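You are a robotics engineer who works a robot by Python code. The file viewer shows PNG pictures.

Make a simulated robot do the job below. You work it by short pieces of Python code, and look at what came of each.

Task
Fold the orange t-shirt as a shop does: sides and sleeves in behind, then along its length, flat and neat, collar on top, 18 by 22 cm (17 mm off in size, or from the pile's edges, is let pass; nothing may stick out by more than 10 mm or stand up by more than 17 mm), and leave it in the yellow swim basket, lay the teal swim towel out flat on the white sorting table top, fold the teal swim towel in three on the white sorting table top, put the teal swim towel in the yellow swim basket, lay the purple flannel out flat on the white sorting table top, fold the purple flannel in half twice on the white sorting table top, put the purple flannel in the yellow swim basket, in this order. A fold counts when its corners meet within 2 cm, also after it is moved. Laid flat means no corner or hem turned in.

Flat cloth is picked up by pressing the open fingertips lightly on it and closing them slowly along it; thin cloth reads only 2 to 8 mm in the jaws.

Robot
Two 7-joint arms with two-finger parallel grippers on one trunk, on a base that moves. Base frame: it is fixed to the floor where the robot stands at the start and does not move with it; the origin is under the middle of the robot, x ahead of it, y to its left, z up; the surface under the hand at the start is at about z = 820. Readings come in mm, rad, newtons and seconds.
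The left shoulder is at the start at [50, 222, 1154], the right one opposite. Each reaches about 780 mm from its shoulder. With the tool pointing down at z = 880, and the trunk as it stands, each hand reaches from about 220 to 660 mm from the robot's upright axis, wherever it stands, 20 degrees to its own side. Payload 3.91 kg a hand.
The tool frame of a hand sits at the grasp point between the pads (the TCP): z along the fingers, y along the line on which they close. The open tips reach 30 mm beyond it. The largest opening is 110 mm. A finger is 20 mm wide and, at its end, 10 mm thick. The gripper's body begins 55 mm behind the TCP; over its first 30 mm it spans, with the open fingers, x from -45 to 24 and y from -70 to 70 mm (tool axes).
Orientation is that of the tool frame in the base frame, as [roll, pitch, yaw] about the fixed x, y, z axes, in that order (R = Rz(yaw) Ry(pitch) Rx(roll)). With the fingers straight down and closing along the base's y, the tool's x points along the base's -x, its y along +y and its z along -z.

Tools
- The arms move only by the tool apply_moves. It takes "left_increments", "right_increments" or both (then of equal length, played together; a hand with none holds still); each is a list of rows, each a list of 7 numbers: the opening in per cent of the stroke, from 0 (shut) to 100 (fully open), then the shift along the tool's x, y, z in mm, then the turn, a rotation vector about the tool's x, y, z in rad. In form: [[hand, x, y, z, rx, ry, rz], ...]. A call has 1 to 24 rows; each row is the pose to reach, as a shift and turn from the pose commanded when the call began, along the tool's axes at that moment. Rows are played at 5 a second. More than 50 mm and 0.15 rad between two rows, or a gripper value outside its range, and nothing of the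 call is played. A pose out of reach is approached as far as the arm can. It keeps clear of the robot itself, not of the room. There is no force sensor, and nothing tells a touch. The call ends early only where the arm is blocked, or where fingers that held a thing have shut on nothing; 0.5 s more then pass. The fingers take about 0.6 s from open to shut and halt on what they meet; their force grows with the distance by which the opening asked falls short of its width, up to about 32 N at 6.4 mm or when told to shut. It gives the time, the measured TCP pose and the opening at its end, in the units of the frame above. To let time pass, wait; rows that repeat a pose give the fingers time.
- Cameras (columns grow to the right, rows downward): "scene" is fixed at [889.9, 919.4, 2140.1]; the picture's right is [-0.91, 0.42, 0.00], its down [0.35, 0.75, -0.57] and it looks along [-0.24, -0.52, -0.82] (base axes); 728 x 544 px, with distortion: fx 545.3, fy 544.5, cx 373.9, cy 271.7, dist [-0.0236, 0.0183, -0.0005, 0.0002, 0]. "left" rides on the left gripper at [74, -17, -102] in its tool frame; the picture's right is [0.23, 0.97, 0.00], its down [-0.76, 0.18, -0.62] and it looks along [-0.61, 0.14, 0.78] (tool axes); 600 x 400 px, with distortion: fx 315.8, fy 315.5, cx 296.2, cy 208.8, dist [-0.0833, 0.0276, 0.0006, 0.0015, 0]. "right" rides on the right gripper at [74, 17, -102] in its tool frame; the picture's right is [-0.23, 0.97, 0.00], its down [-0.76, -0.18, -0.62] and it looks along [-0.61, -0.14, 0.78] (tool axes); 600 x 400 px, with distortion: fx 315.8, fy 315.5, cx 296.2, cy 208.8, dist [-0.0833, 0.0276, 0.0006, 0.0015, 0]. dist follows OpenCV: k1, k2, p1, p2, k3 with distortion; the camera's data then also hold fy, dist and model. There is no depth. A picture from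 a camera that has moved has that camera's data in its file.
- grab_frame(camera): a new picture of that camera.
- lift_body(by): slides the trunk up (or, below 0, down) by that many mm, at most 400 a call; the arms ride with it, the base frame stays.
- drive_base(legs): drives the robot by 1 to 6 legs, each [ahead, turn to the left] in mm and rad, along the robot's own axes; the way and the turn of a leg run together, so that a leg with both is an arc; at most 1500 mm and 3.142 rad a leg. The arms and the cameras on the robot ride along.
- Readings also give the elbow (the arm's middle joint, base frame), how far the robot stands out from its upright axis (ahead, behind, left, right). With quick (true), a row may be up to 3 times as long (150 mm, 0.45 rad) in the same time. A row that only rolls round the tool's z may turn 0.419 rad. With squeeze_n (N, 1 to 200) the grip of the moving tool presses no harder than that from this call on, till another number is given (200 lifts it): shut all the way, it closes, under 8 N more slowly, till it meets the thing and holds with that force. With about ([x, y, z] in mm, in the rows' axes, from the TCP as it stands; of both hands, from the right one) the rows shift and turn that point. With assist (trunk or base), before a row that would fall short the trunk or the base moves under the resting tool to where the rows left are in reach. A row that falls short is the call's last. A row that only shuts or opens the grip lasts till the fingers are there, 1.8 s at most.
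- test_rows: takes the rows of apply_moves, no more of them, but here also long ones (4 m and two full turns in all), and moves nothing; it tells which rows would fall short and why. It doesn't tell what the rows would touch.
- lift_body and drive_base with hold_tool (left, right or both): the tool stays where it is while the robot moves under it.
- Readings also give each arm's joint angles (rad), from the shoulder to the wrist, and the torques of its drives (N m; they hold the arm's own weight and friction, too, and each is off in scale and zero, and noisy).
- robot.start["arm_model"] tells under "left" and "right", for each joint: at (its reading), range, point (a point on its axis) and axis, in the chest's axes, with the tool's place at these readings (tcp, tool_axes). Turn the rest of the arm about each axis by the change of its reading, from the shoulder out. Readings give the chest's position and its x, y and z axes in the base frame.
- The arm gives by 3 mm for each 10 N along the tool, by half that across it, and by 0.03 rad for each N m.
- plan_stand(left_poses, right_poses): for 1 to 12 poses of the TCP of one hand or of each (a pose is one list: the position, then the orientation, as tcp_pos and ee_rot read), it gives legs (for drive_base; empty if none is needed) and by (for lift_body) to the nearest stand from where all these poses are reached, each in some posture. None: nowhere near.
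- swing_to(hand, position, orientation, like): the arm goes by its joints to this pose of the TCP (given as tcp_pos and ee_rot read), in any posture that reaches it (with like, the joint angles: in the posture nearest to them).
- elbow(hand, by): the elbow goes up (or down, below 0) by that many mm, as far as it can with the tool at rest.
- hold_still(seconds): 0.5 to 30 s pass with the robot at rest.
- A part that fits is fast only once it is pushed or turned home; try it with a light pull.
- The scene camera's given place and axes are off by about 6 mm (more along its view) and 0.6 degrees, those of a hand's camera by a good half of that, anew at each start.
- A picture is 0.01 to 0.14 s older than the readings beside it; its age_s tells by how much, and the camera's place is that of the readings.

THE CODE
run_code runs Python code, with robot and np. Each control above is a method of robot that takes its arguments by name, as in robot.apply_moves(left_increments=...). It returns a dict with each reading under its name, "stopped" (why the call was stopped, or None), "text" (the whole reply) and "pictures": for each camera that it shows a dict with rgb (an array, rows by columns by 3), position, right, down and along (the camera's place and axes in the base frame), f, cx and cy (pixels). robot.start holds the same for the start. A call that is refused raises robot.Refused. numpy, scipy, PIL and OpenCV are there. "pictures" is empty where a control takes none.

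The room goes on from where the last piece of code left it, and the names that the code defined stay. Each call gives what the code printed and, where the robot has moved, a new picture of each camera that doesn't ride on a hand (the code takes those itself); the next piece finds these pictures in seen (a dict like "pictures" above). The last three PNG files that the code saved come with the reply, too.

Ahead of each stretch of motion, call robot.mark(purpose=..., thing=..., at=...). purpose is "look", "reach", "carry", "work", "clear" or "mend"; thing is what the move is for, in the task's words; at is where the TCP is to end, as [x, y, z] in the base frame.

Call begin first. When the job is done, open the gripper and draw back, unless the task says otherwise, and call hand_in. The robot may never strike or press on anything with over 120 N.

Request:
begin()

```text
The code runs in /workdir/runs/start0.
time_s: 0.0
left_tcp_pos: [334.3, 226.5, 1180.0]
left_ee_rot: [-3.142, 0.002, -3.14]
left_gripper_width: 109.9
left_joint angles: [-0.265, 2.36, 0.735, 1.97, 2.393, -1.545, 0.796]
left_joint torques: [6.9, 4.11, 3.72, -3.94, 0.07, 0.04, 0.02]
left_elbow: [122.0, 422.0, 1363.0]
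right_tcp_pos: [339.1, -40.2, 1189.4]
right_ee_rot: [3.14, 0.0, 3.142]
right_gripper_width: 109.9
right_joint angles: [2.241, 0.389, -1.581, 1.735, -0.915, 1.702, -1.754]
right_joint torques: [14.18, 0.43, 6.27, -4.08, -0.08, 0.14, -0.07]
right_elbow: [272.0, -317.0, 1330.0]
trunk travel left (down, up): [-396.0, 87.0]
robot x, y, heading: [-3.0, -1.3, -0.001]
stands out: [380.0, 290.0, 500.0, 370.0]
chest position: [-0.0, -0.0, 1153.8]
chest axes: [[1.0, 0.0, 0.0], [0.0, 1.0, 0.0], [0.0, 0.0, 1.0]]
at 0 s; pictures: scene
```

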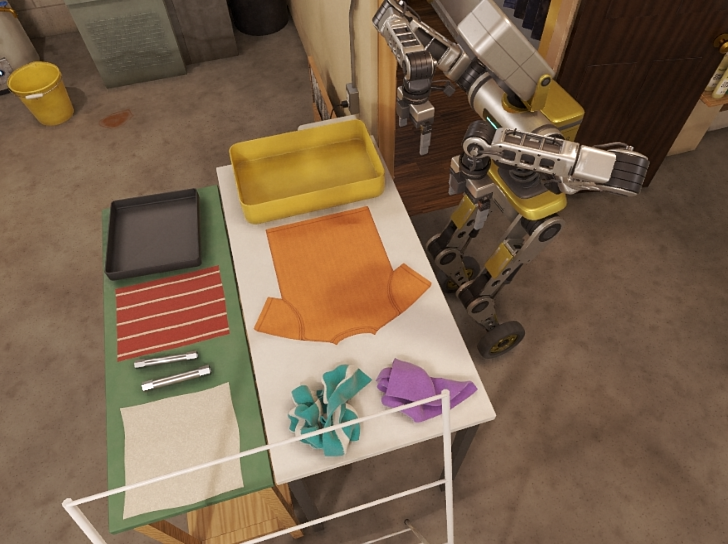

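```python
import json
from PIL import Image
s=robot.start
print(s.keys())
print(s['text'])
print(json.dumps(s['arm_model'],default=str)[:5000])
for k,v in s['pictures'].items():
    print(k,{a:(b if a!='rgb' else b.shape) for a,b in v.items()})
L=robot.grab_frame(camera='left'); R=robot.grab_frame(camera='right')
for n,r in (('left',L),('right',R)):
    p=r['pictures'][n]
    print({a:(b if a!='rgb' else b.shape) for a,b in p.items()})
    Image.fromarray(p['rgb']).resize((1200,800),Image.LANCZOS).save(n+'.png')
im=Image.fromarray(s['pictures']['scene']['rgb']).crop((180,90,540,520)).resize((1080,1290),Image.LANCZOS); im.save('sc.png')
```

```text
dict_keys(['stopped', 'text', 'time_s', 'left_tcp_pos', 'left_ee_rot', 'left_gripper_width', 'left_joint angles', 'left_joint torques', 'left_elbow', 'right_tcp_pos', 'right_ee_rot', 'right_gripper_width', 'right_joint angles', 'right_joint torques', 'right_elbow', 'trunk travel left (down, up)', 'robot x, y, heading', 'stands out', 'chest position', 'chest axes', 'pictures', 'arm_model'])
time_s: 0.0
left_tcp_pos: [334.3, 226.5, 1180.0]
left_ee_rot: [-3.142, 0.002, -3.14]
left_gripper_width: 109.9
left_joint angles: [-0.265, 2.36, 0.735, 1.97, 2.393, -1.545, 0.796]
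left_joint torques: [6.9, 4.11, 3.72, -3.94, 0.07, 0.04, 0.02]
left_elbow: [122.0, 422.0, 1363.0]
right_tcp_pos: [339.1, -40.2, 1189.4]
right_ee_rot: [3.14, 0.0, 3.142]
right_gripper_width: 109.9
right_joint angles: [2.241, 0.389, -1.581, 1.735, -0.915, 1.702, -1.754]
right_joint torques: [14.18, 0.43, 6.27, -4.08, -0.08, 0.14, -0.07]
right_elbow: [272.0, -317.0, 1330.0]
trunk travel left (down, up): [-396.0, 87.0]
robot x, y, heading: [-3.0, -1.3, -0.001]
stands out: [380.0, 290.0, 500.0, 370.0]
chest position: [-0.0, -0.0, 1153.8]
chest axes: [[1.0, 0.0, 0.0], [0.0, 1.0, 0.0], [0.0, 0.0, 1.0]]
{"left": {"at": [-0.26529, 2.36021, 0.73461, 1.97083, 2.39232, -1.54427, 0.79552], "range": [[-1.15192, 2.96706], [-0.40143, 2.56563], [-2.56563, 2.56563], [0.03491, 2.51327], [-2.86234, 2.86234], [-2.00713, 2.00713], [-3.00197, 3.00197]], "point": [[50.0, 157.8, 0.0], [50.0, 222.2, 0.0], [66.6, 285.1, 61.2], [122.2, 422.3, 209.1], [196.8, 365.9, 221.3], [334.1, 226.4, 216.2], [334.1, 226.4, 161.2]], "axis": [[0.0, -1.0, 0.0], [0.965, 0.0, -0.2622], [-0.1861, -0.7043, -0.6851], [0.5099, 0.5268, -0.6801], [-0.7011, 0.7126, 0.0263], [-0.7128, -0.7013, -0.0011], [-0.0009, -0.0006, 1.0]], "slides": [false, false, false, false, false, false, false], "tcp": [334.2, 226.5, 26.2], "tool_axes": [[-1.0, -0.002, -0.0009], [-0.002, 1.0, 0.0006], [0.0009, 0.0006, -1.0]]}, "right": {"at": [2.2417, 0.38938, -1.58057, 1.73556, -0.9149, 1.70117, -1.75353], "range": [[-1.15192, 2.96706], [-0.40143, 2.56563], [-2.56563, 2.56563], [0.03491, 2.51327], [-2.86234, 2.86234], [-2.00713, 2.00713], [-3.00197, 3.00197]], "point": [[50.0, -157.8, 0.0], [50.0, -222.2, 0.0], [114.7, -256.1, 51.3], [271.7, -316.7, 175.7], [303.7, -231.3, 199.9], [339.0, -40.4, 225.5], [339.0, -40.4, 170.5]], "axis": [[0.0, -1.0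, 0.0], [0.6216, 0.0, -0.7833], [0.7247, -0.3796, 0.5751], [-0.6187, 0.009, 0.7856], [0.1805, 0.9748, 0.131], [-0.9833, 0.182, -0.0001], [0.0003, 0.0009, -1.0]], "slides": [false, false, false, false, false, false, false], "tcp": [339.1, -40.2, 35.5], "tool_axes": [[-1.0, 0.0004, -0.0003], [0.0004, 1.0, 0.0009], [0.0003, 0.0009, -1.0]]}}
scene {'position': array([ 889.9,  919.4, 2140.1]), 'right': array([-0.9077,  0.4196,  0.    ]), 'down': array([ 0.3454,  0.7473, -0.5677]), 'along': array([-0.2382, -0.5153, -0.8233]), 'f': 545.3, 'cx': 373.9, 'cy': 271.7, 'fy': 544.5, 'dist': array([-0.0236,  0.0183, -0.0005,  0.0002,  0.    ]), 'model': 'radial', 'age_s': 0.031, 'rgb': (544, 728, 3)}
right {'position': array([ 265.4,  -23.3, 1291.6]), 'right': array([2.287e-01, 9.735e-01, 2.000e-04]), 'down': array([ 0.7612, -0.179 ,  0.6233]), 'along': array([ 0.6068, -0.1424, -0.782 ]), 'f': 315.8, 'cx': 296.2, 'cy': 208.8, 'fy': 315.5, 'dist': array([-0.0833,  0.0276,  0.0006,  0.0015,  0.    ]), 'model': 'radial', 'age_s': 0.017, 'rgb': (400, 600, 3)}
left {'position': array([ 260.8,  209.8, 1281.2]), 'right': array([-2.280e-01,  9.737e-01, -3.000e-04]), 'down': array([0.7609, 0.1784, 0.6239]), 'along': array([ 0.6075,  0.142 , -0.7815]), 'f': 315.8, 'cx': 296.2, 'cy': 208.8, 'fy': 315.5, 'dist': array([-0.0833,  0.0276,  0.0006,  0.0015,  0.    ]), 'model': 'radial', 'age_s': 0.032, 'rgb': (400, 600, 3)}
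{'position': array([ 260.8,  209.8, 1281.2]), 'right': array([-2.280e-01,  9.737e-01, -3.000e-04]), 'down': array([0.7609, 0.1784, 0.6239]), 'along': array([ 0.6075,  0.142 , -0.7815]), 'f': 315.8, 'cx': 296.2, 'cy': 208.8, 'fy': 315.5, 'dist': array([-0.0833,  0.0276,  0.0006,  0.0015,  0.    ]), 'model': 'radial', 'age_s': 0.032, 'rgb': (400, 600, 3)}
{'position': array([ 265.4,  -23.3, 1291.6]), 'right': array([2.287e-01, 9.735e-01, 2.000e-04]), 'down': array([ 0.7612, -0.179 ,  0.6233]), 'along': array([ 0.6068, -0.1424, -0.782 ]), 'f': 315.8, 'cx': 296.2, 'cy': 208.8, 'fy': 315.5, 'dist': array([-0.0833,  0.0276,  0.0006,  0.0015,  0.    ]), 'model': 'radial', 'age_s': 0.017, 'rgb': (400, 600, 3)}
at 0 s; pictures: left.png, right.png, sc.png
```

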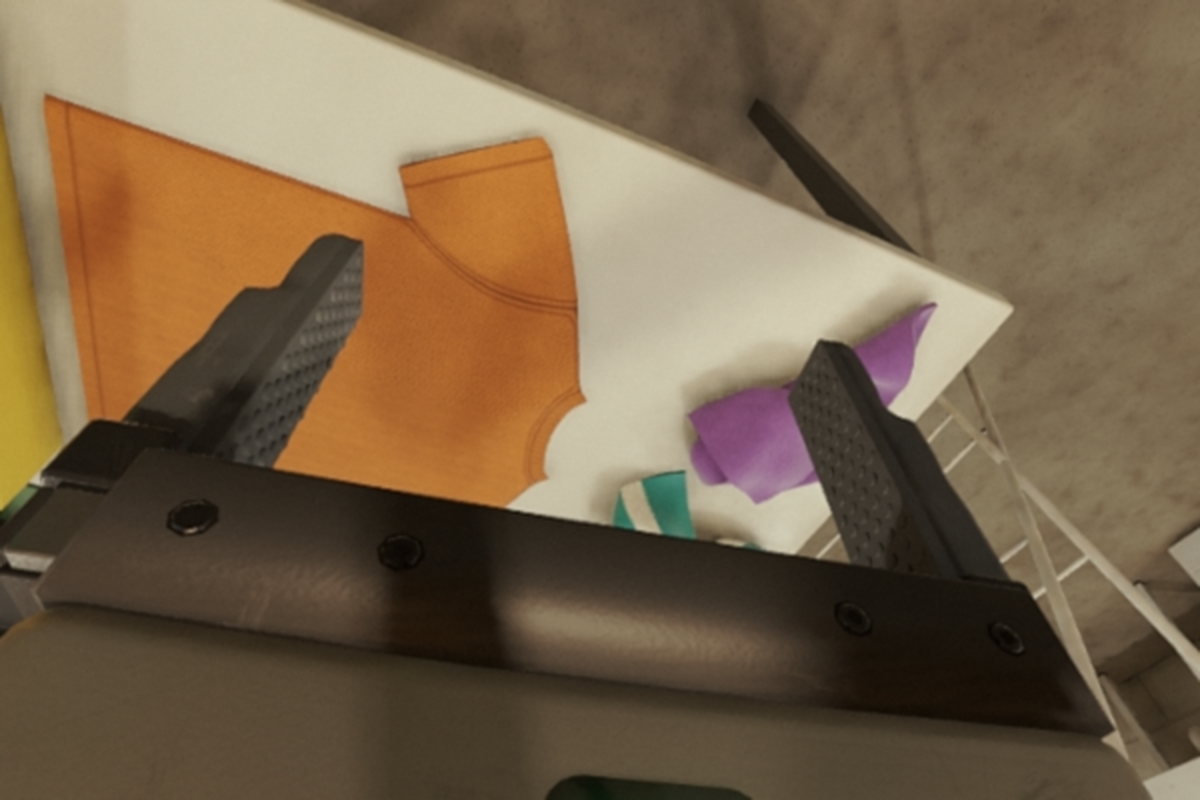

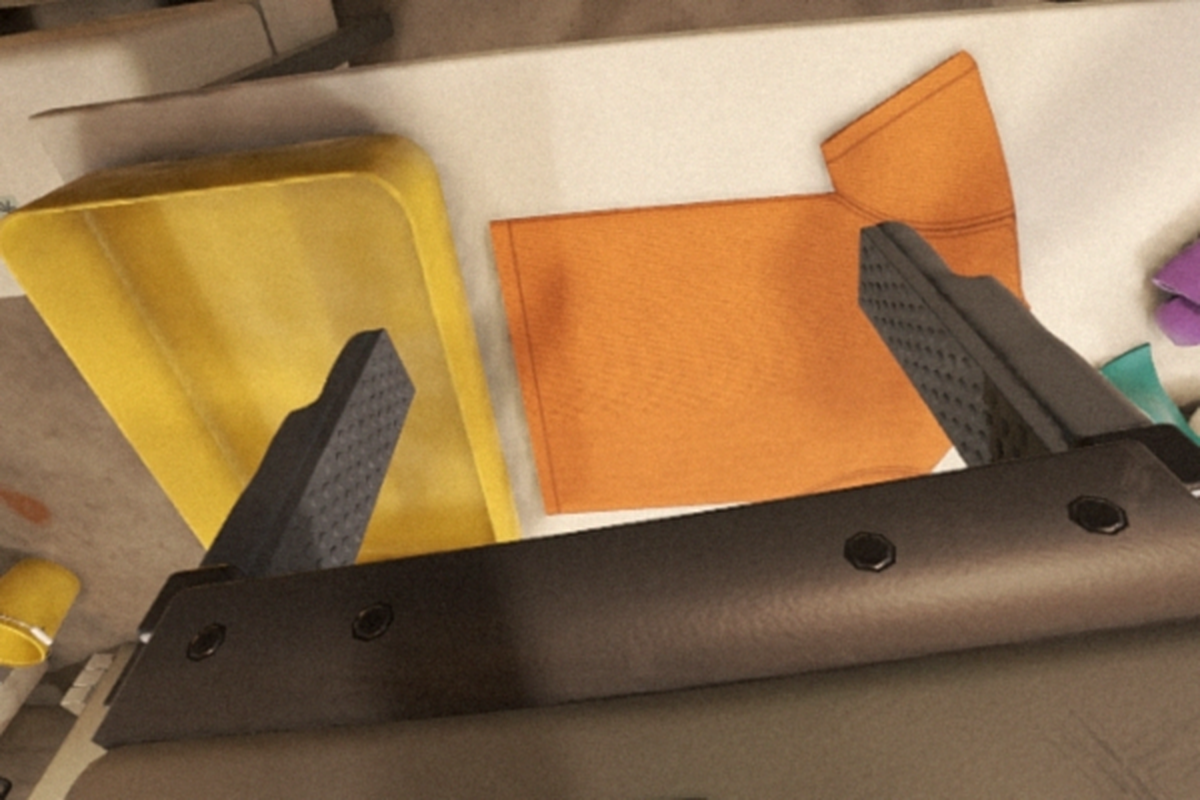

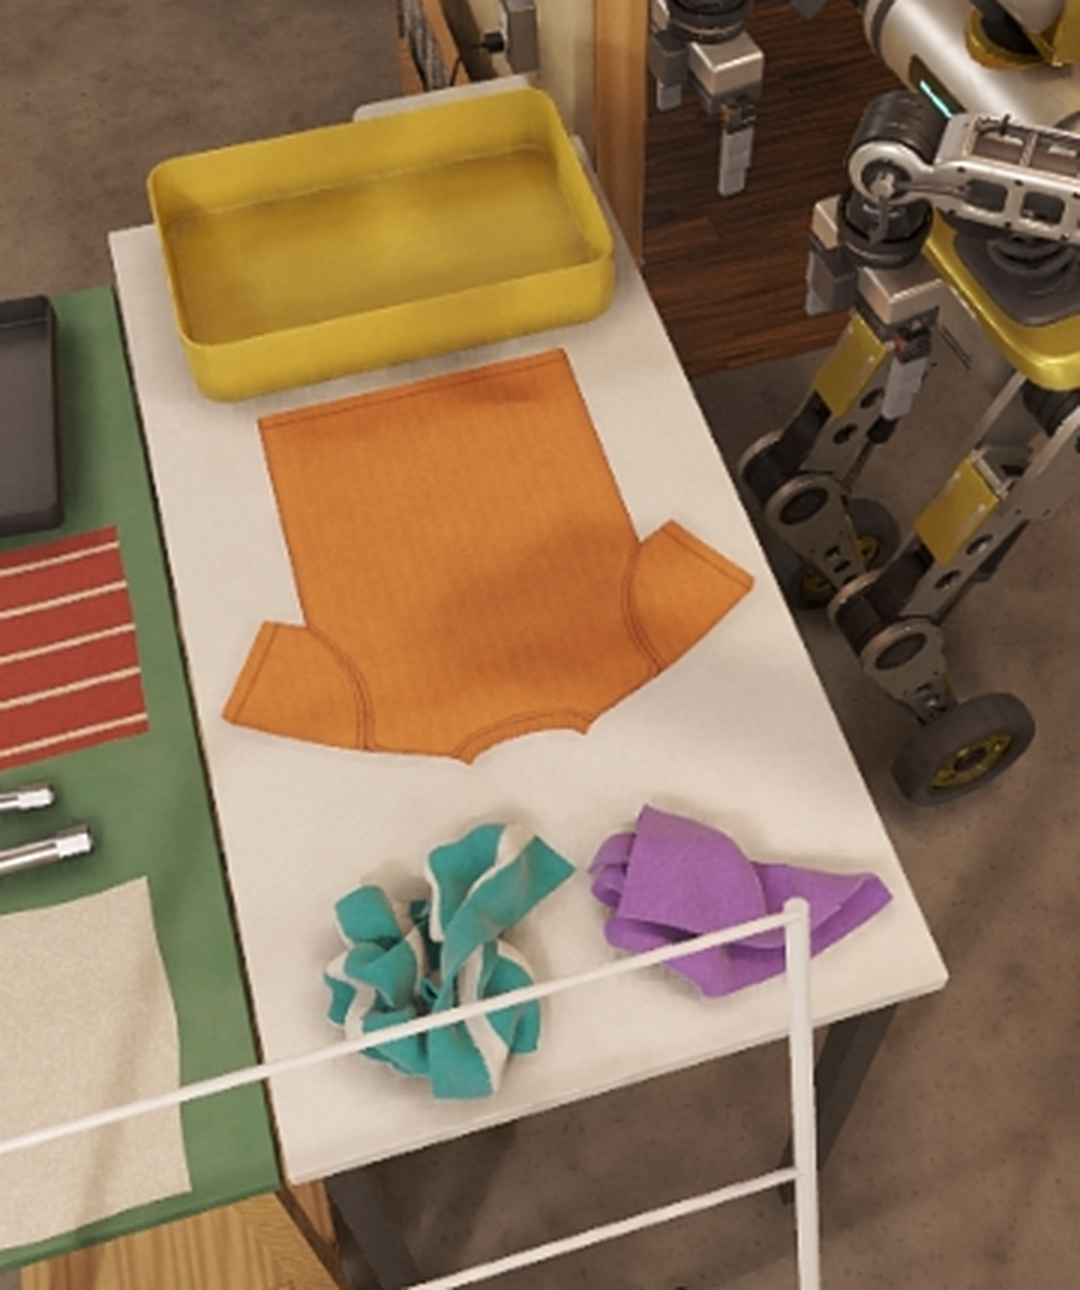

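```python
import cv2
from scipy.spatial.transform import Rotation as Rot
from PIL import Image, ImageDraw
def Kof(p): return np.array([[p['f'],0,p['cx']],[0,p['fy'],p['cy']],[0,0,1.]])
def Rof(p): return np.array([p['right'],p['down'],p['along']],float)
def proj(p,P):
    P=np.asarray(P,float); sh=P.shape[:-1]
    c=(P.reshape(-1,3)-p['position'])@Rof(p).T
    z=c[:,2]; x=c[:,0]/z; y=c[:,1]/z
    k1,k2,p1,p2,k3=p['dist']; r2=x*x+y*y
    rad=1+k1*r2+k2*r2**2+k3*r2**3
    xd=x*rad+2*p1*x*y+p2*(r2+2*x*x); yd=y*rad+p1*(r2+2*y*y)+2*p2*x*y
    u=p['f']*xd+p['cx']; v=p['fy']*yd+p['cy']
    bad=(z<=1)|(r2>2.2); u[bad]=-1e4; v[bad]=-1e4
    return np.stack([u,v],-1).reshape(sh+(2,))
def ray(p,uv):
    n=cv2.undistortPointsIter(np.array(uv,float).reshape(-1,1,2),Kof(p),np.array(p['dist'],float),None,None,(3,50,1e-9)).reshape(-1,2)
    d=np.c_[n,np.ones(len(n))]@Rof(p)
    return d/np.linalg.norm(d,axis=1)[:,None]
def bp(p,uv,z=820):
    d=ray(p,uv); t=(z-p['position'][2])/d[:,2]
    return p['position']+d*t[:,None]
def tri(obs):
    A=np.zeros((3,3));b=np.zeros(3)
    for p,uv in obs:
        d=ray(p,uv)[0]; M=np.eye(3)-np.outer(d,d); A+=M; b+=M@p['position']
    X=np.linalg.solve(A,b)
    return X,[float(np.linalg.norm(np.cross(X-p['position'],ray(p,uv)[0]))) for p,uv in obs]
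def ortho(p,xr=(150,950),yr=(-550,700),z=820,s=1.0,grid=50,fn=None,marks=None):
    # picture: up = +x, left = +y
    xs=np.arange(xr[1],xr[0],-1/s); ys=np.arange(yr[1],yr[0],-1/s)
    X,Y=np.meshgrid(xs,ys,indexing='ij')
    uv=proj(p,np.stack([X,Y,np.full_like(X,z)],-1)).astype(np.float32)
    im=cv2.remap(p['rgb'],uv[...,0],uv[...,1],cv2.INTER_CUBIC)
    if fn:
        I=Image.fromarray(im); d=ImageDraw.Draw(I,'RGBA')
        if grid:
            for x in range(int(np.ceil(xr[0]/grid))*grid,int(xr[1])+1,grid):
                d.line([(0,(xr[1]-x)*s),(I.width,(xr[1]-x)*s)],fill=(0,0,255,50)); d.text((2,(xr[1]-x)*s),str(x),fill=(0,0,200,255))
            for y in range(int(np.ceil(yr[0]/grid))*grid,int(yr[1])+1,grid):
                d.line([((yr[1]-y)*s,0),((yr[1]-y)*s,I.height)],fill=(0,0,255,50)); d.text(((yr[1]-y)*s+2,2),str(y),fill=(0,0,200,255))
        if marks is not None:
            for m in marks:
                u,v=(yr[1]-m[1])*s,(xr[1]-m[0])*s
                d.line([(u-6,v),(u+6,v)],fill=(255,0,0,255)); d.line([(u,v-6),(u,v+6)],fill=(255,0,0,255))
        I.save(fn)
    return im
S0=robot.start['pictures']['scene']; L0=L['pictures']['left']; R0=R['pictures']['right']
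ortho(S0,fn='o_s.png'); ortho(L0,fn='o_l.png'); ortho(R0,fn='o_r.png')
```

```text
at 0 s; pictures: o_s.png, o_l.png, o_r.png
```

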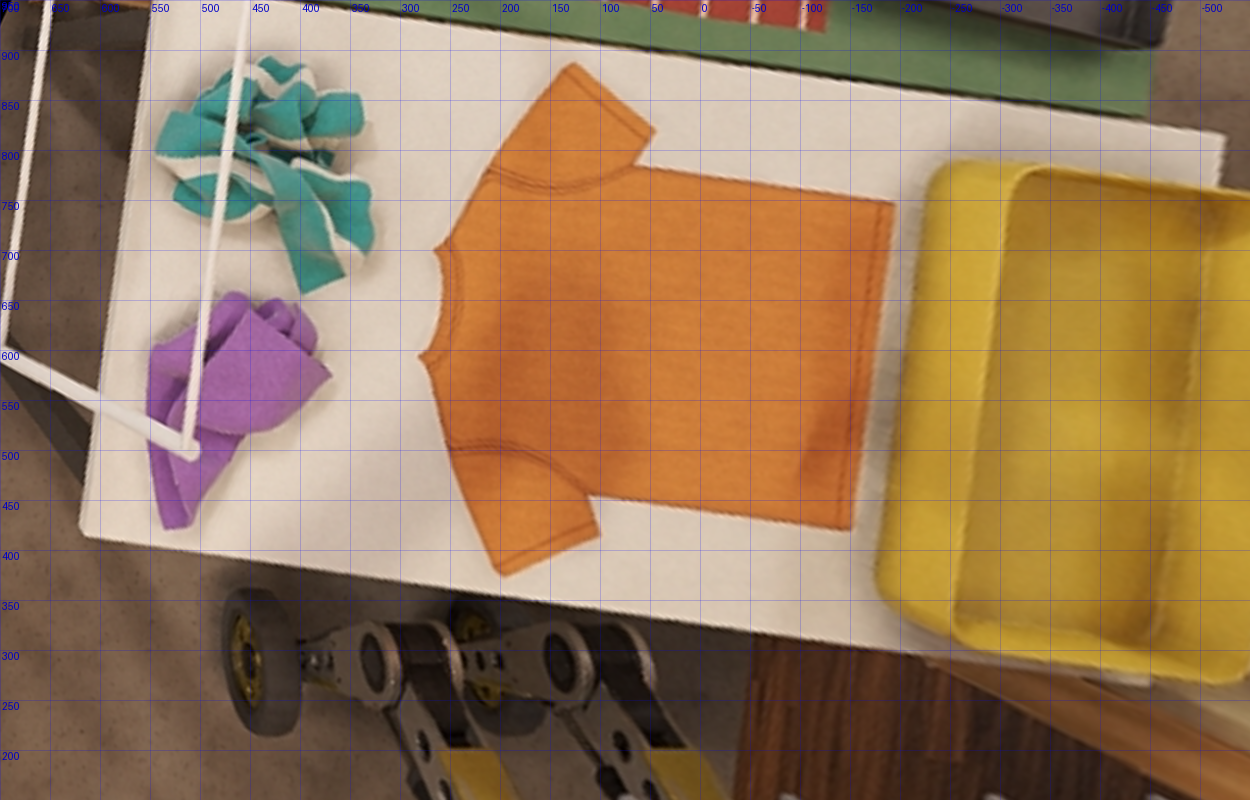

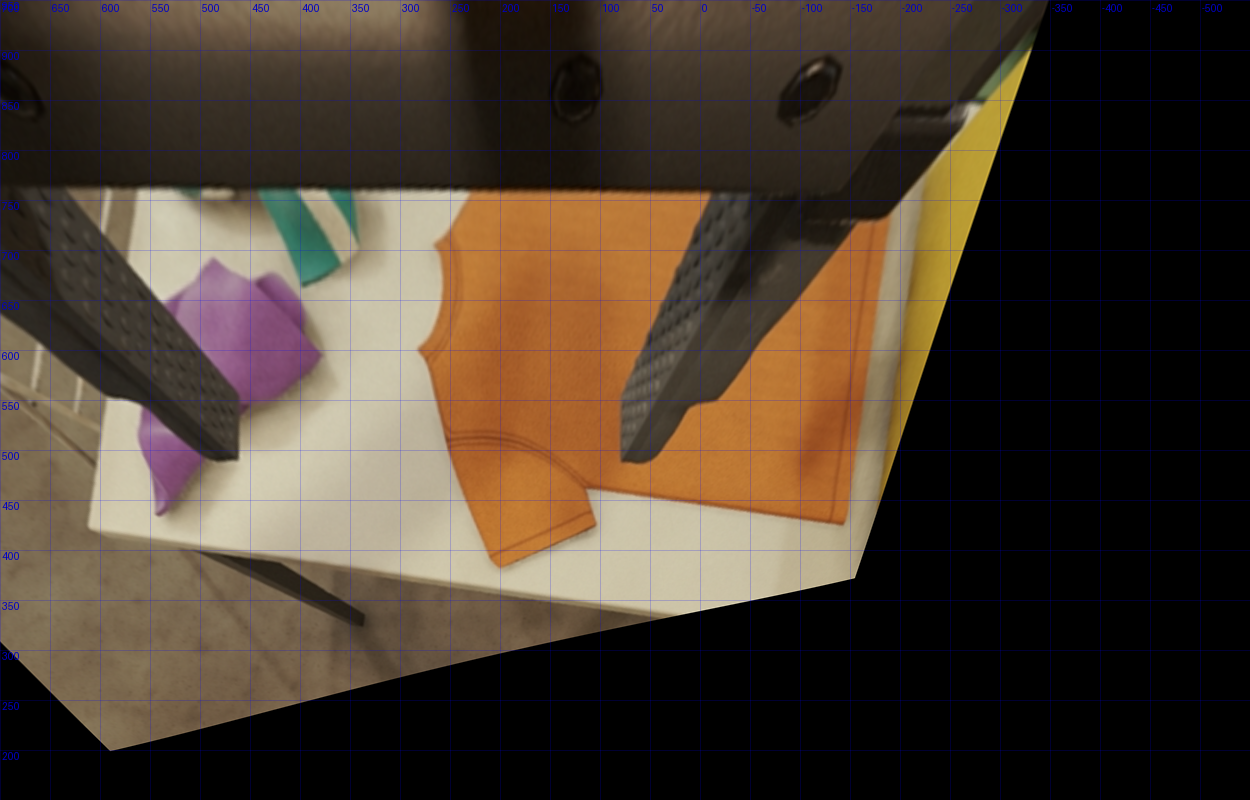

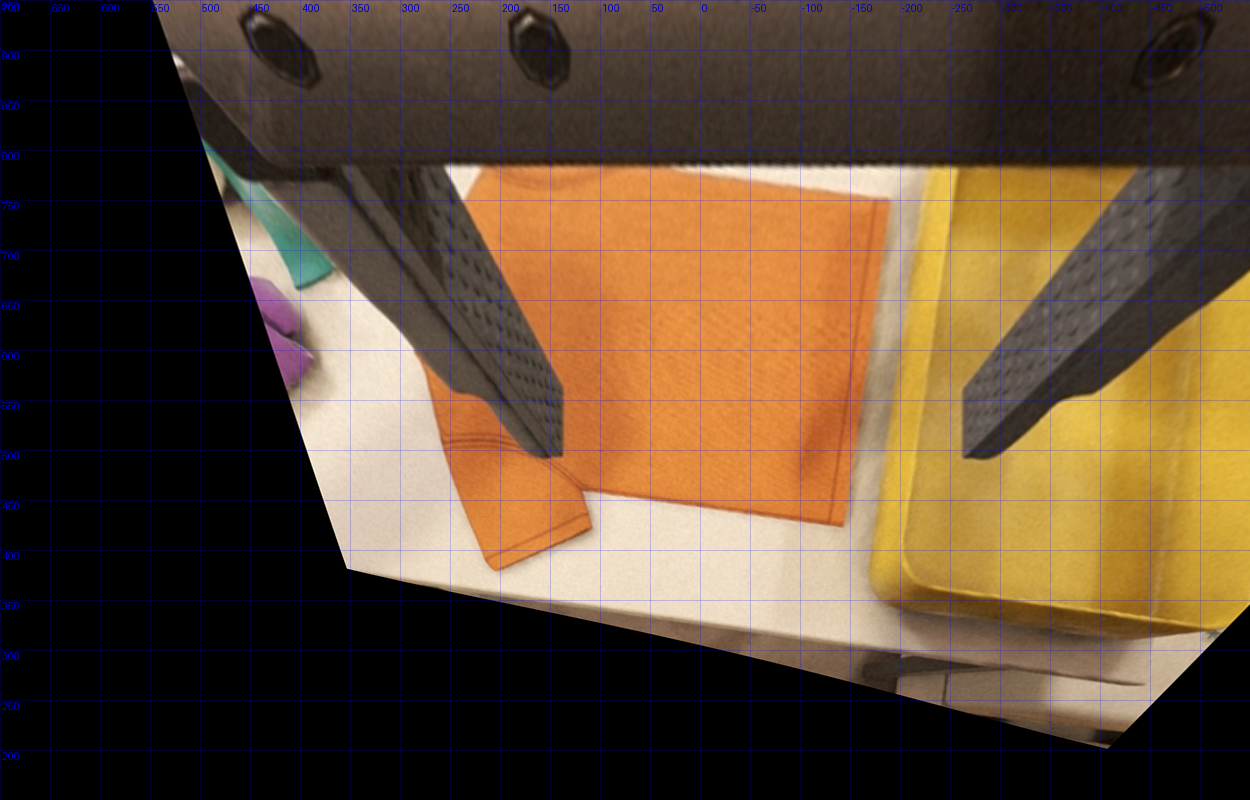

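```python
Image.fromarray(S0['rgb']).crop((380,0,680,380)).resize((1200,1520),Image.LANCZOS).save('a.png')
Image.fromarray(L0['rgb']).crop((180,50,340,270)).resize((960,1320),Image.LANCZOS).save('b.png')
ortho(S0,xr=(340,920),yr=(-220,320),s=2.0,fn='c.png')
```

```text
at 0 s; pictures: a.png, b.png, c.png
```

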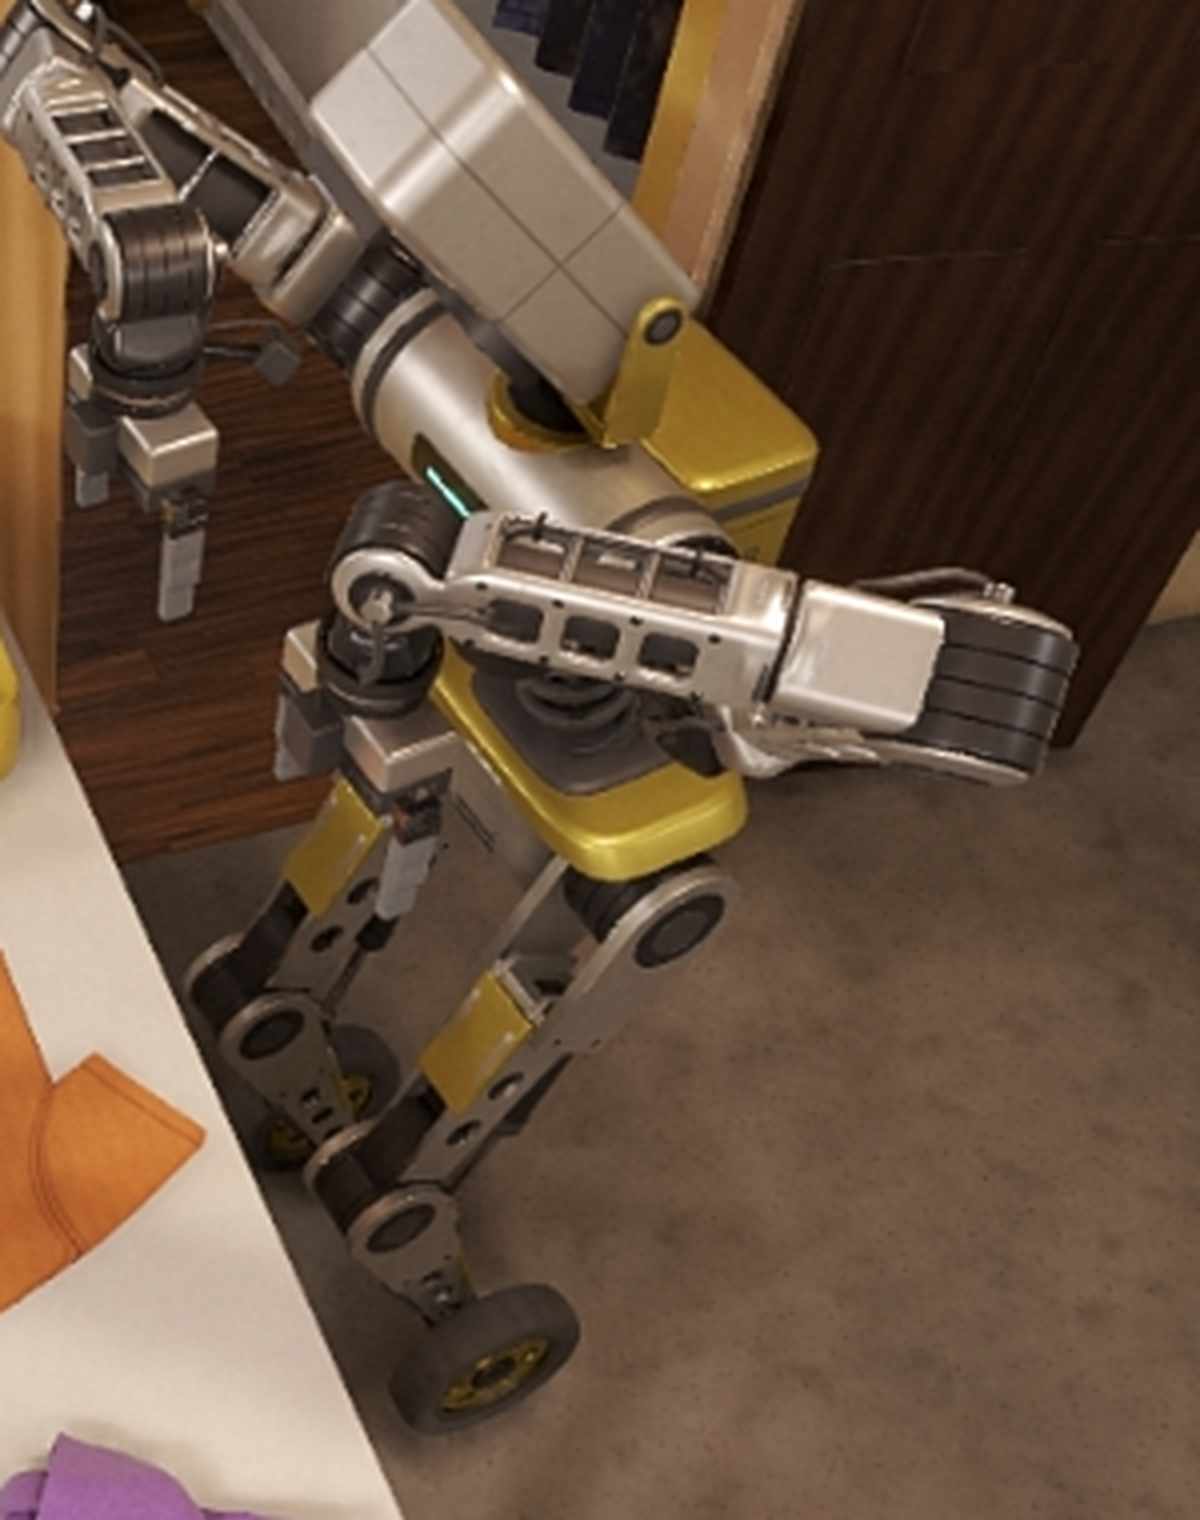

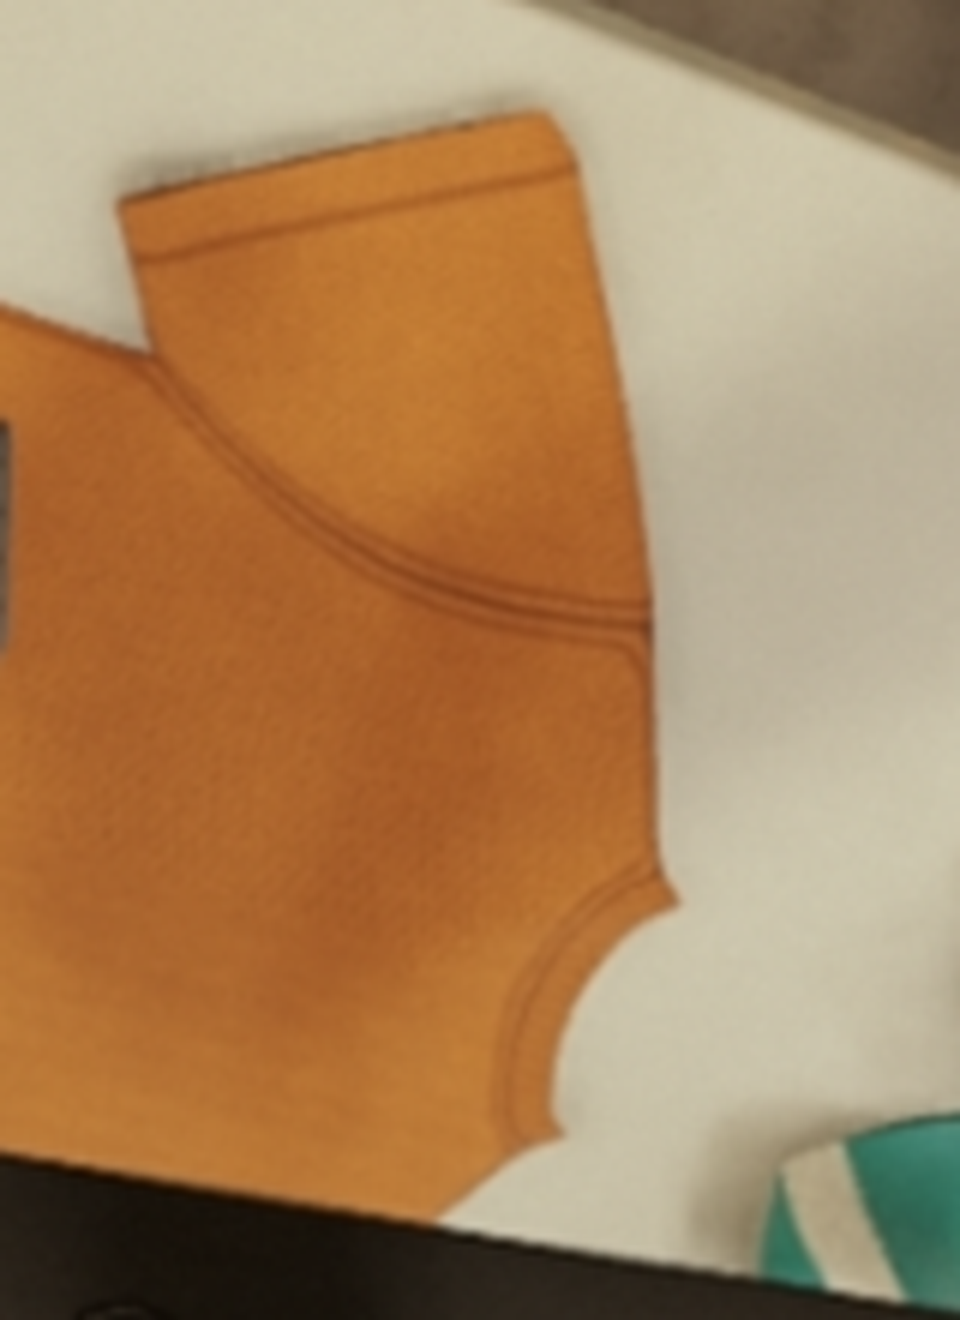

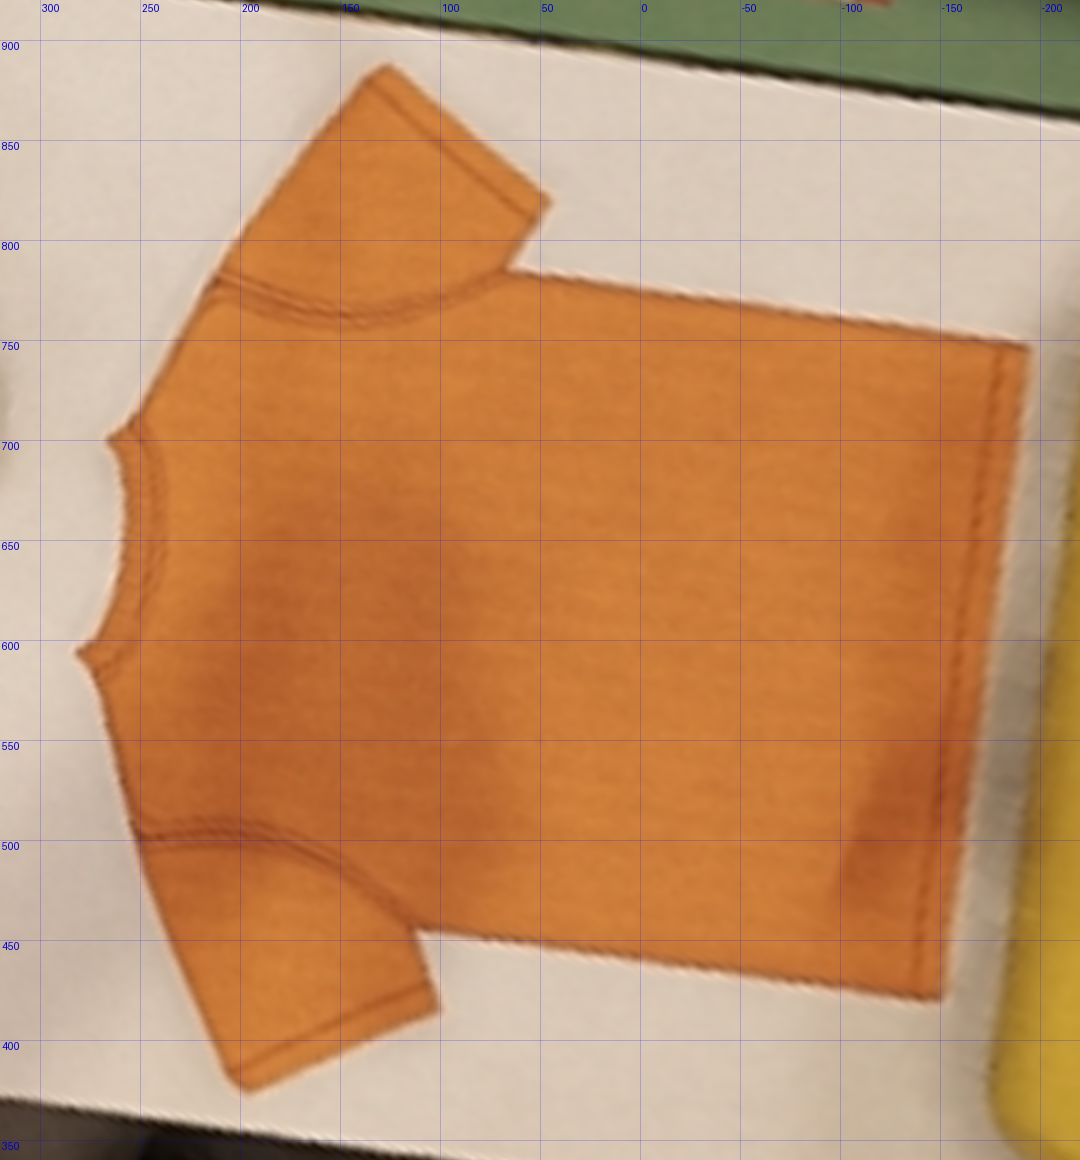

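```python
def at_y(p,uv,y):
    d=ray(p,uv)[0]; t=(y-p['position'][1])/d[1]; return p['position']+t*d
def ap(u,v): return (380+u/4-0.5,v/4-0.5)
for y1 in (100,130,160,190):
    a=at_y(S0,ap(395,1225),y1)
    d=ray(S0,ap(268,1035))[0]; t=(a[2]-S0['position'][2])/d[2]; b=S0['position']+t*d
    print('knee',a.round(),b.round())
for y in (150,190,220): print('wheel',at_y(S0,ap(495,1372),y).round(),'hip',at_y(S0,ap(680,928),y).round(), 'pelvis corner',at_y(S0,ap(600,850),y-40).round())
# shirt corners triangulated
def o2w(u,v,xr=(150,950),yr=(-550,700),s=1.,z=820): return np.array([xr[1]-v/s,yr[1]-u/s,z])
pts={'near hem':((852,529),(844,524),(843,526)),'near sleeve low':((600,535),(597,524),(592,528)),'near sleeve tip':((503,577),(501,568),(496,571)),'near neck':((418,356),(418,349),None),'far hem':((895,203),None,(890,199)),'table corner':((82,535),(88,528),None),'near armpit':((588,495),(585,487),(582,490))}
for k,v in pts.items():
    obs=[(p,proj(p,o2w(*q))) for p,q in zip((S0,L0,R0),v) if q is not None]
    X,e=tri(obs); print(k,X.round(1),np.round(e,1))
    if v[1] and v[2]:
        X,e=tri(obs[1:]); print('    hands only',X.round(1),np.round(e,1))
```

```text
knee [ 66. 100. 327.] [  66. -151.  327.]
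knee [ 96. 130. 393.] [  96. -112.  393.]
knee [126. 160. 460.] [127. -73. 460.]
knee [156. 190. 526.] [157. -34. 526.]
wheel [-99. 150. -29.] hip [-94. 150. 759.] pelvis corner [-18. 110. 850.]
wheel [-47. 190.  84.] hip [-43. 190. 830.] pelvis corner [ 27. 150. 914.]
wheel [ -9. 220. 168.] hip [ -5. 220. 884.] pelvis corner [ 60. 180. 962.]
near hem [ 423.4 -142.2  826.6] [3.5 2.6 1.7]
    hands only [ 424.4 -142.6  821.6] [0.9 0.9]
near sleeve low [419.8 105.8 830.8] [1.2 2.2 1.5]
    hands only [420.4 105.4 830.2] [1.8 1.8]
near sleeve tip [377.6 200.3 828.6] [1.9 2.3 0.8]
    hands only [377.9 199.2 830.5] [1.3 1.3]
near neck [596.  282.7 824.9] [1.9 1.9]
far hem [ 747.2 -189.5  824.7] [1.2 1.2]
table corner [418.8 615.7 819.4] [4.5 4.5]
near armpit [458.  116.4 827.6] [0.5 1.5 1.2]
    hands only [458.8 116.3 826.3] [1.3 1.3]
at 0 s; pictures: none, as the robot has not moved
```

```python
A=np.radians(7.6)
RT=np.array([[np.cos(A),np.sin(A),0],[-np.sin(A),np.cos(A),0],[0,0,1]])  # columns: U,V,Z in base
def T2B(p): return np.asarray(p,float)@RT.T
def B2T(p): return np.asarray(p,float)@RT
def orthoT(p,ur=(300,920),vr=(-480,700),z=820,s=1.0,grid=50,fn=None,marks=None,gain=1.0):
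    us=np.arange(ur[1],ur[0],-1/s); vs=np.arange(vr[1],vr[0],-1/s)
    X,Y=np.meshgrid(us,vs,indexing='ij')
    uv=proj(p,T2B(np.stack([X,Y,np.full_like(X,z)],-1))).astype(np.float32)
    im=cv2.remap(p['rgb'],uv[...,0],uv[...,1],cv2.INTER_CUBIC)
    if gain!=1: im=np.clip(im.astype(float)*gain,0,255).astype(np.uint8)
    if fn:
        I=Image.fromarray(im); d=ImageDraw.Draw(I,'RGBA')
        if grid:
            for x in range(int(np.ceil(ur[0]/grid))*grid,int(ur[1])+1,grid):
                d.line([(0,(ur[1]-x)*s),(I.width,(ur[1]-x)*s)],fill=(0,0,255,45)); d.text((2,(ur[1]-x)*s),str(x),fill=(0,0,200,255))
            for y in range(int(np.ceil(vr[0]/grid))*grid,int(vr[1])+1,grid):
                d.line([((vr[1]-y)*s,0),((vr[1]-y)*s,I.height)],fill=(0,0,255,45)); d.text(((vr[1]-y)*s+2,2),str(y),fill=(0,0,200,255))
        if marks is not None:
            for m in marks:
                u,v=(vr[1]-m[1])*s,(ur[1]-m[0])*s
                d.line([(u-6,v),(u+6,v)],fill=(255,0,0,255)); d.line([(u,v-6),(u,v+6)],fill=(255,0,0,255))
        I.save(fn)
    return im
def side(files,fn):
    ims=[Image.open(f) for f in files]; W=sum(i.width for i in ims); H=max(i.height for i in ims)
    o=Image.new('RGB',(W,H)); x=0
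    for i in ims: o.paste(i,(x,0)); x+=i.width
    o.save(fn)
import os
for z,fn in ((822,'a.png'),(915,'b.png')):
    orthoT(S0,ur=(300,900),vr=(-480,-40),z=z,s=1.5,fn='/tmp/1.png'); orthoT(R0,ur=(300,900),vr=(-480,-40),z=z,s=1.5,fn='/tmp/2.png')
    side(['/tmp/1.png','/tmp/2.png'],fn)
orthoT(S0,z=824,s=1.2,fn='c.png');
```

```text
at 0 s; pictures: 2.png, b.png, c.png
```

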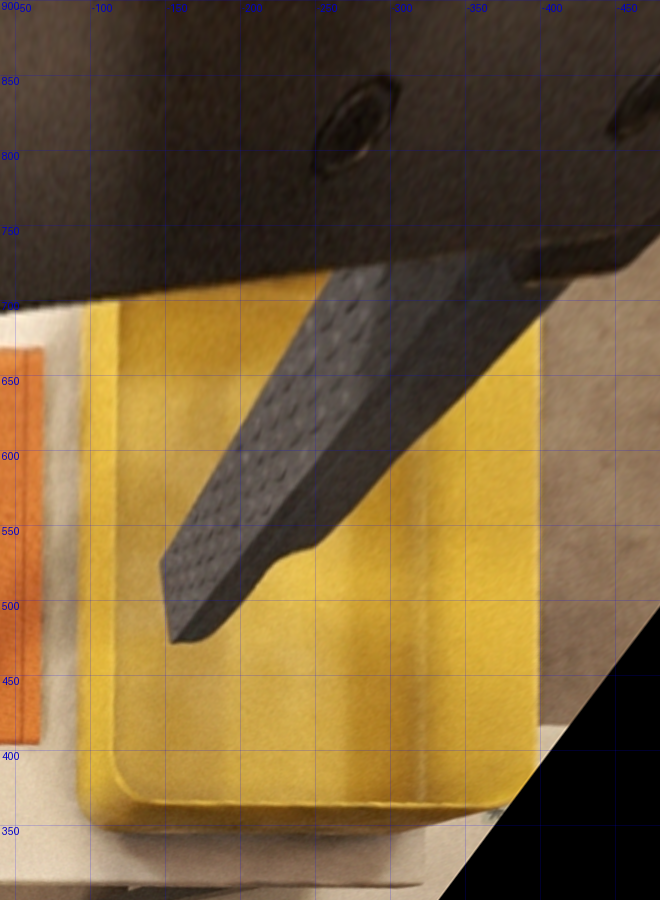

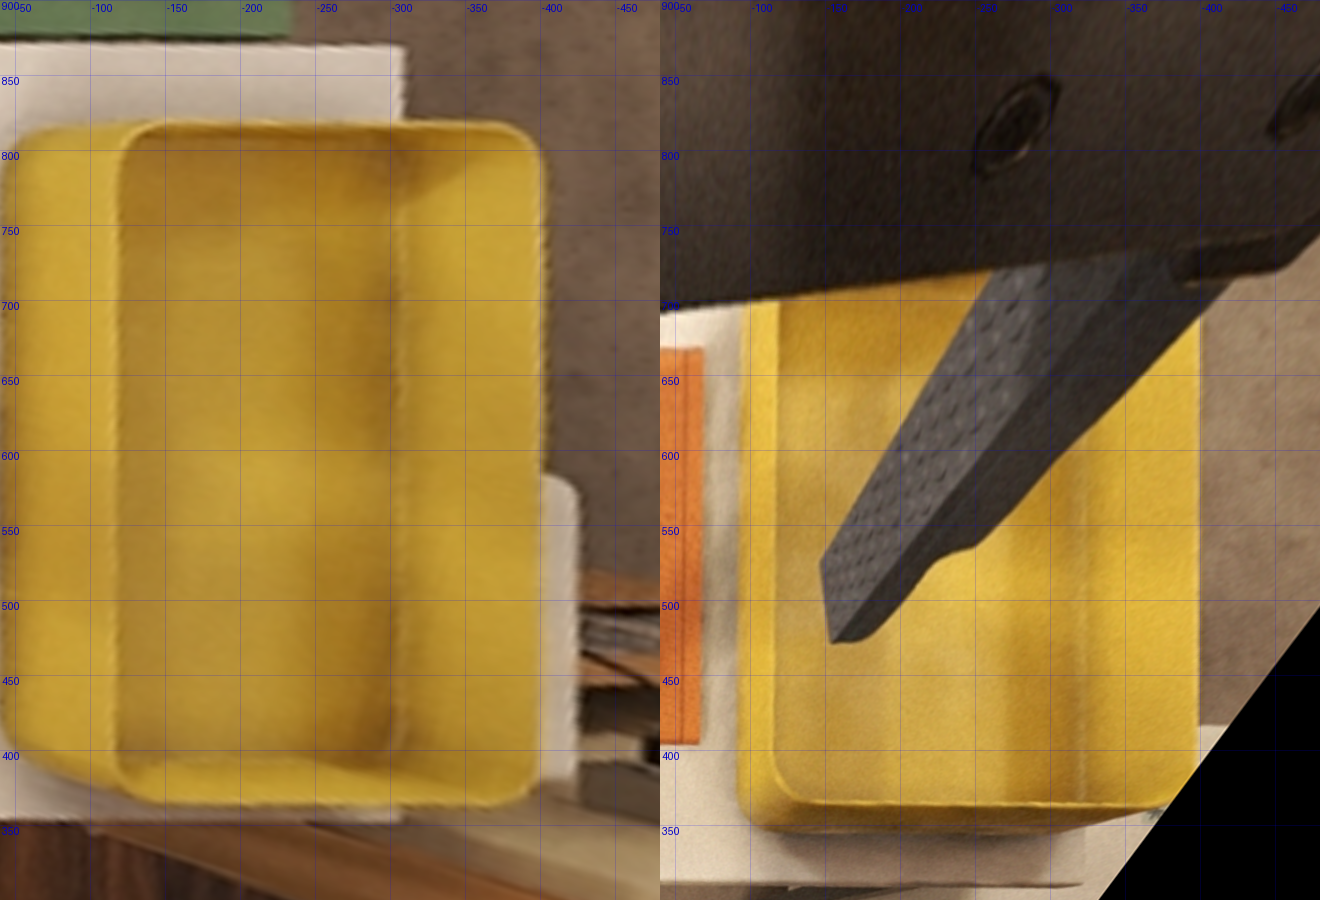

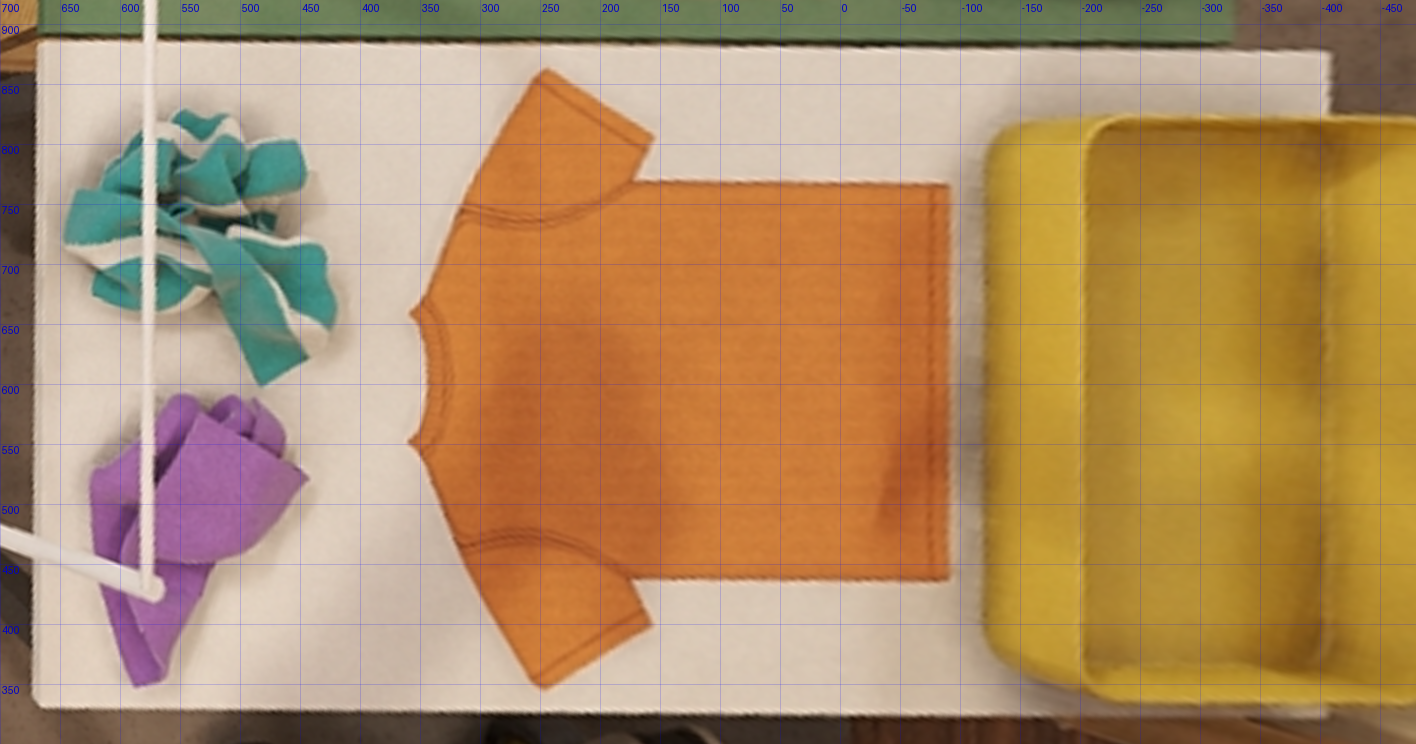

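```python
from scipy.optimize import least_squares
AM=robot.start['arm_model']
def rodr(a,t):
    K=np.array([[0,-a[2],a[1]],[a[2],0,-a[0]],[-a[1],a[0],0]]); return np.eye(3)+np.sin(t)*K+(1-np.cos(t))*K@K
def fk(h,q,pts=False):
    m=AM[h]; Rm=np.eye(3); t=np.zeros(3); P=[]
    for i in range(7):
        a=np.array(m['axis'][i]); a=a/np.linalg.norm(a); p=np.array(m['point'][i])
        P.append(Rm@p+t)
        Ri=rodr(a,q[i]-m['at'][i]); t=Rm@(p-Ri@p)+t; Rm=Rm@Ri
    pos=Rm@np.array(m['tcp'])+t; Ro=Rm@np.array(m['tool_axes']).T
    return (pos,Ro,np.array(P)) if pts else (pos,Ro)
def Rz(a): return Rot.from_euler('z',a).as_matrix()
DOWN=np.diag([-1.,1,-1])
def ori(yaw=0,lu=0,lv=0):
    """tool orientation in table frame. yaw (deg) about vertical; lu: body leans toward +U; lv: body leans toward +V"""
    return Rot.from_rotvec(np.radians([-lv,lu,0])).as_matrix()@Rz(np.radians(yaw))@DOWN
TIP=30.
def wrist_dist(h,tip,Ro,stand,zc=1154):
    U,V,hd=stand; sh=np.array([U,V,zc])+Rz(np.radians(hd))@np.array([50,222 if h=='left' else -222,0])
    w=np.array(tip)-Ro[:,2]*(190+TIP); return np.linalg.norm(w-sh)
P=fk('left',AM['left']['at'],True)[2]; print(np.linalg.norm(P[3]-P[1]),np.linalg.norm(P[5]-P[3]))
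for st in [(150,100,0),(185,100,0),(210,110,0),(200,130,0)]:
    print(st)
    for nm,h,tip,o in [('nearL0','left',(385,215,822),ori(0,-15)),('nearL1','left',(645,215,840),ori(0,30)),('nearR0','right',(450,-45,822),ori(0,-15)),('nearR1','right',(578,-45,840),ori(0,35)),
      ('farL0','left',(820,215,822),ori(0,0)),('farL0b','left',(820,215,822),ori(0,-15)),('farR0','right',(757,-45,822),ori(0,0)),
      ('xL0','left',(670,-70,822),ori(0,0)),('xR0','right',(535,-70,822),ori(0,0)),('xL1','left',(670,340,842),ori(0,0,25)),('xR1','right',(535,340,842),ori(0,0,25))]:
        print('  ',nm,round(wrist_dist(h,tip,o,st)),end='')
    print()
```

```text
298.28788108134734 288.6673344872953
(150, 100, 0)
   nearL0 205   nearL1 579   nearR0 240   nearR1 527   farL0 639   farL0b 585   farR0 573   xL0 622   xR0 357   xL1 496   xR1 658
(185, 100, 0)
   nearL0 185   nearL1 545   nearR0 213   nearR1 494   farL0 605   farL0b 552   farR0 539   xL0 596   xR0 324   xL1 463   xR1 641
(210, 110, 0)
   nearL0 181   nearL1 523   nearR0 191   nearR1 469   farL0 583   farL0b 530   farR0 514   xL0 585   xR0 300   xL1 437   xR1 621
(200, 130, 0)
   nearL0 198   nearL1 538   nearR0 192   nearR1 476   farL0 597   farL0b 544   farR0 521   xL0 606   xR0 307   xL1 442   xR1 608
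at 0 s; pictures: none, as the robot has not moved
```

```python
orthoT(S0,ur=(-1000,1000),vr=(-1300,1000),z=0,s=0.55,grid=100,fn='a.png',gain=1.5)
Image.fromarray(np.clip(S0['rgb']*1.3,0,255).astype(np.uint8)).resize((1456,1088),Image.LANCZOS).save('b.png')
Image.fromarray(np.clip(L0['rgb']*1.3,0,255).astype(np.uint8)).crop((380,100,600,400)).resize((880,1200),Image.LANCZOS).save('c.png')
```

```text
at 0 s; pictures: a.png, b.png, c.png
```

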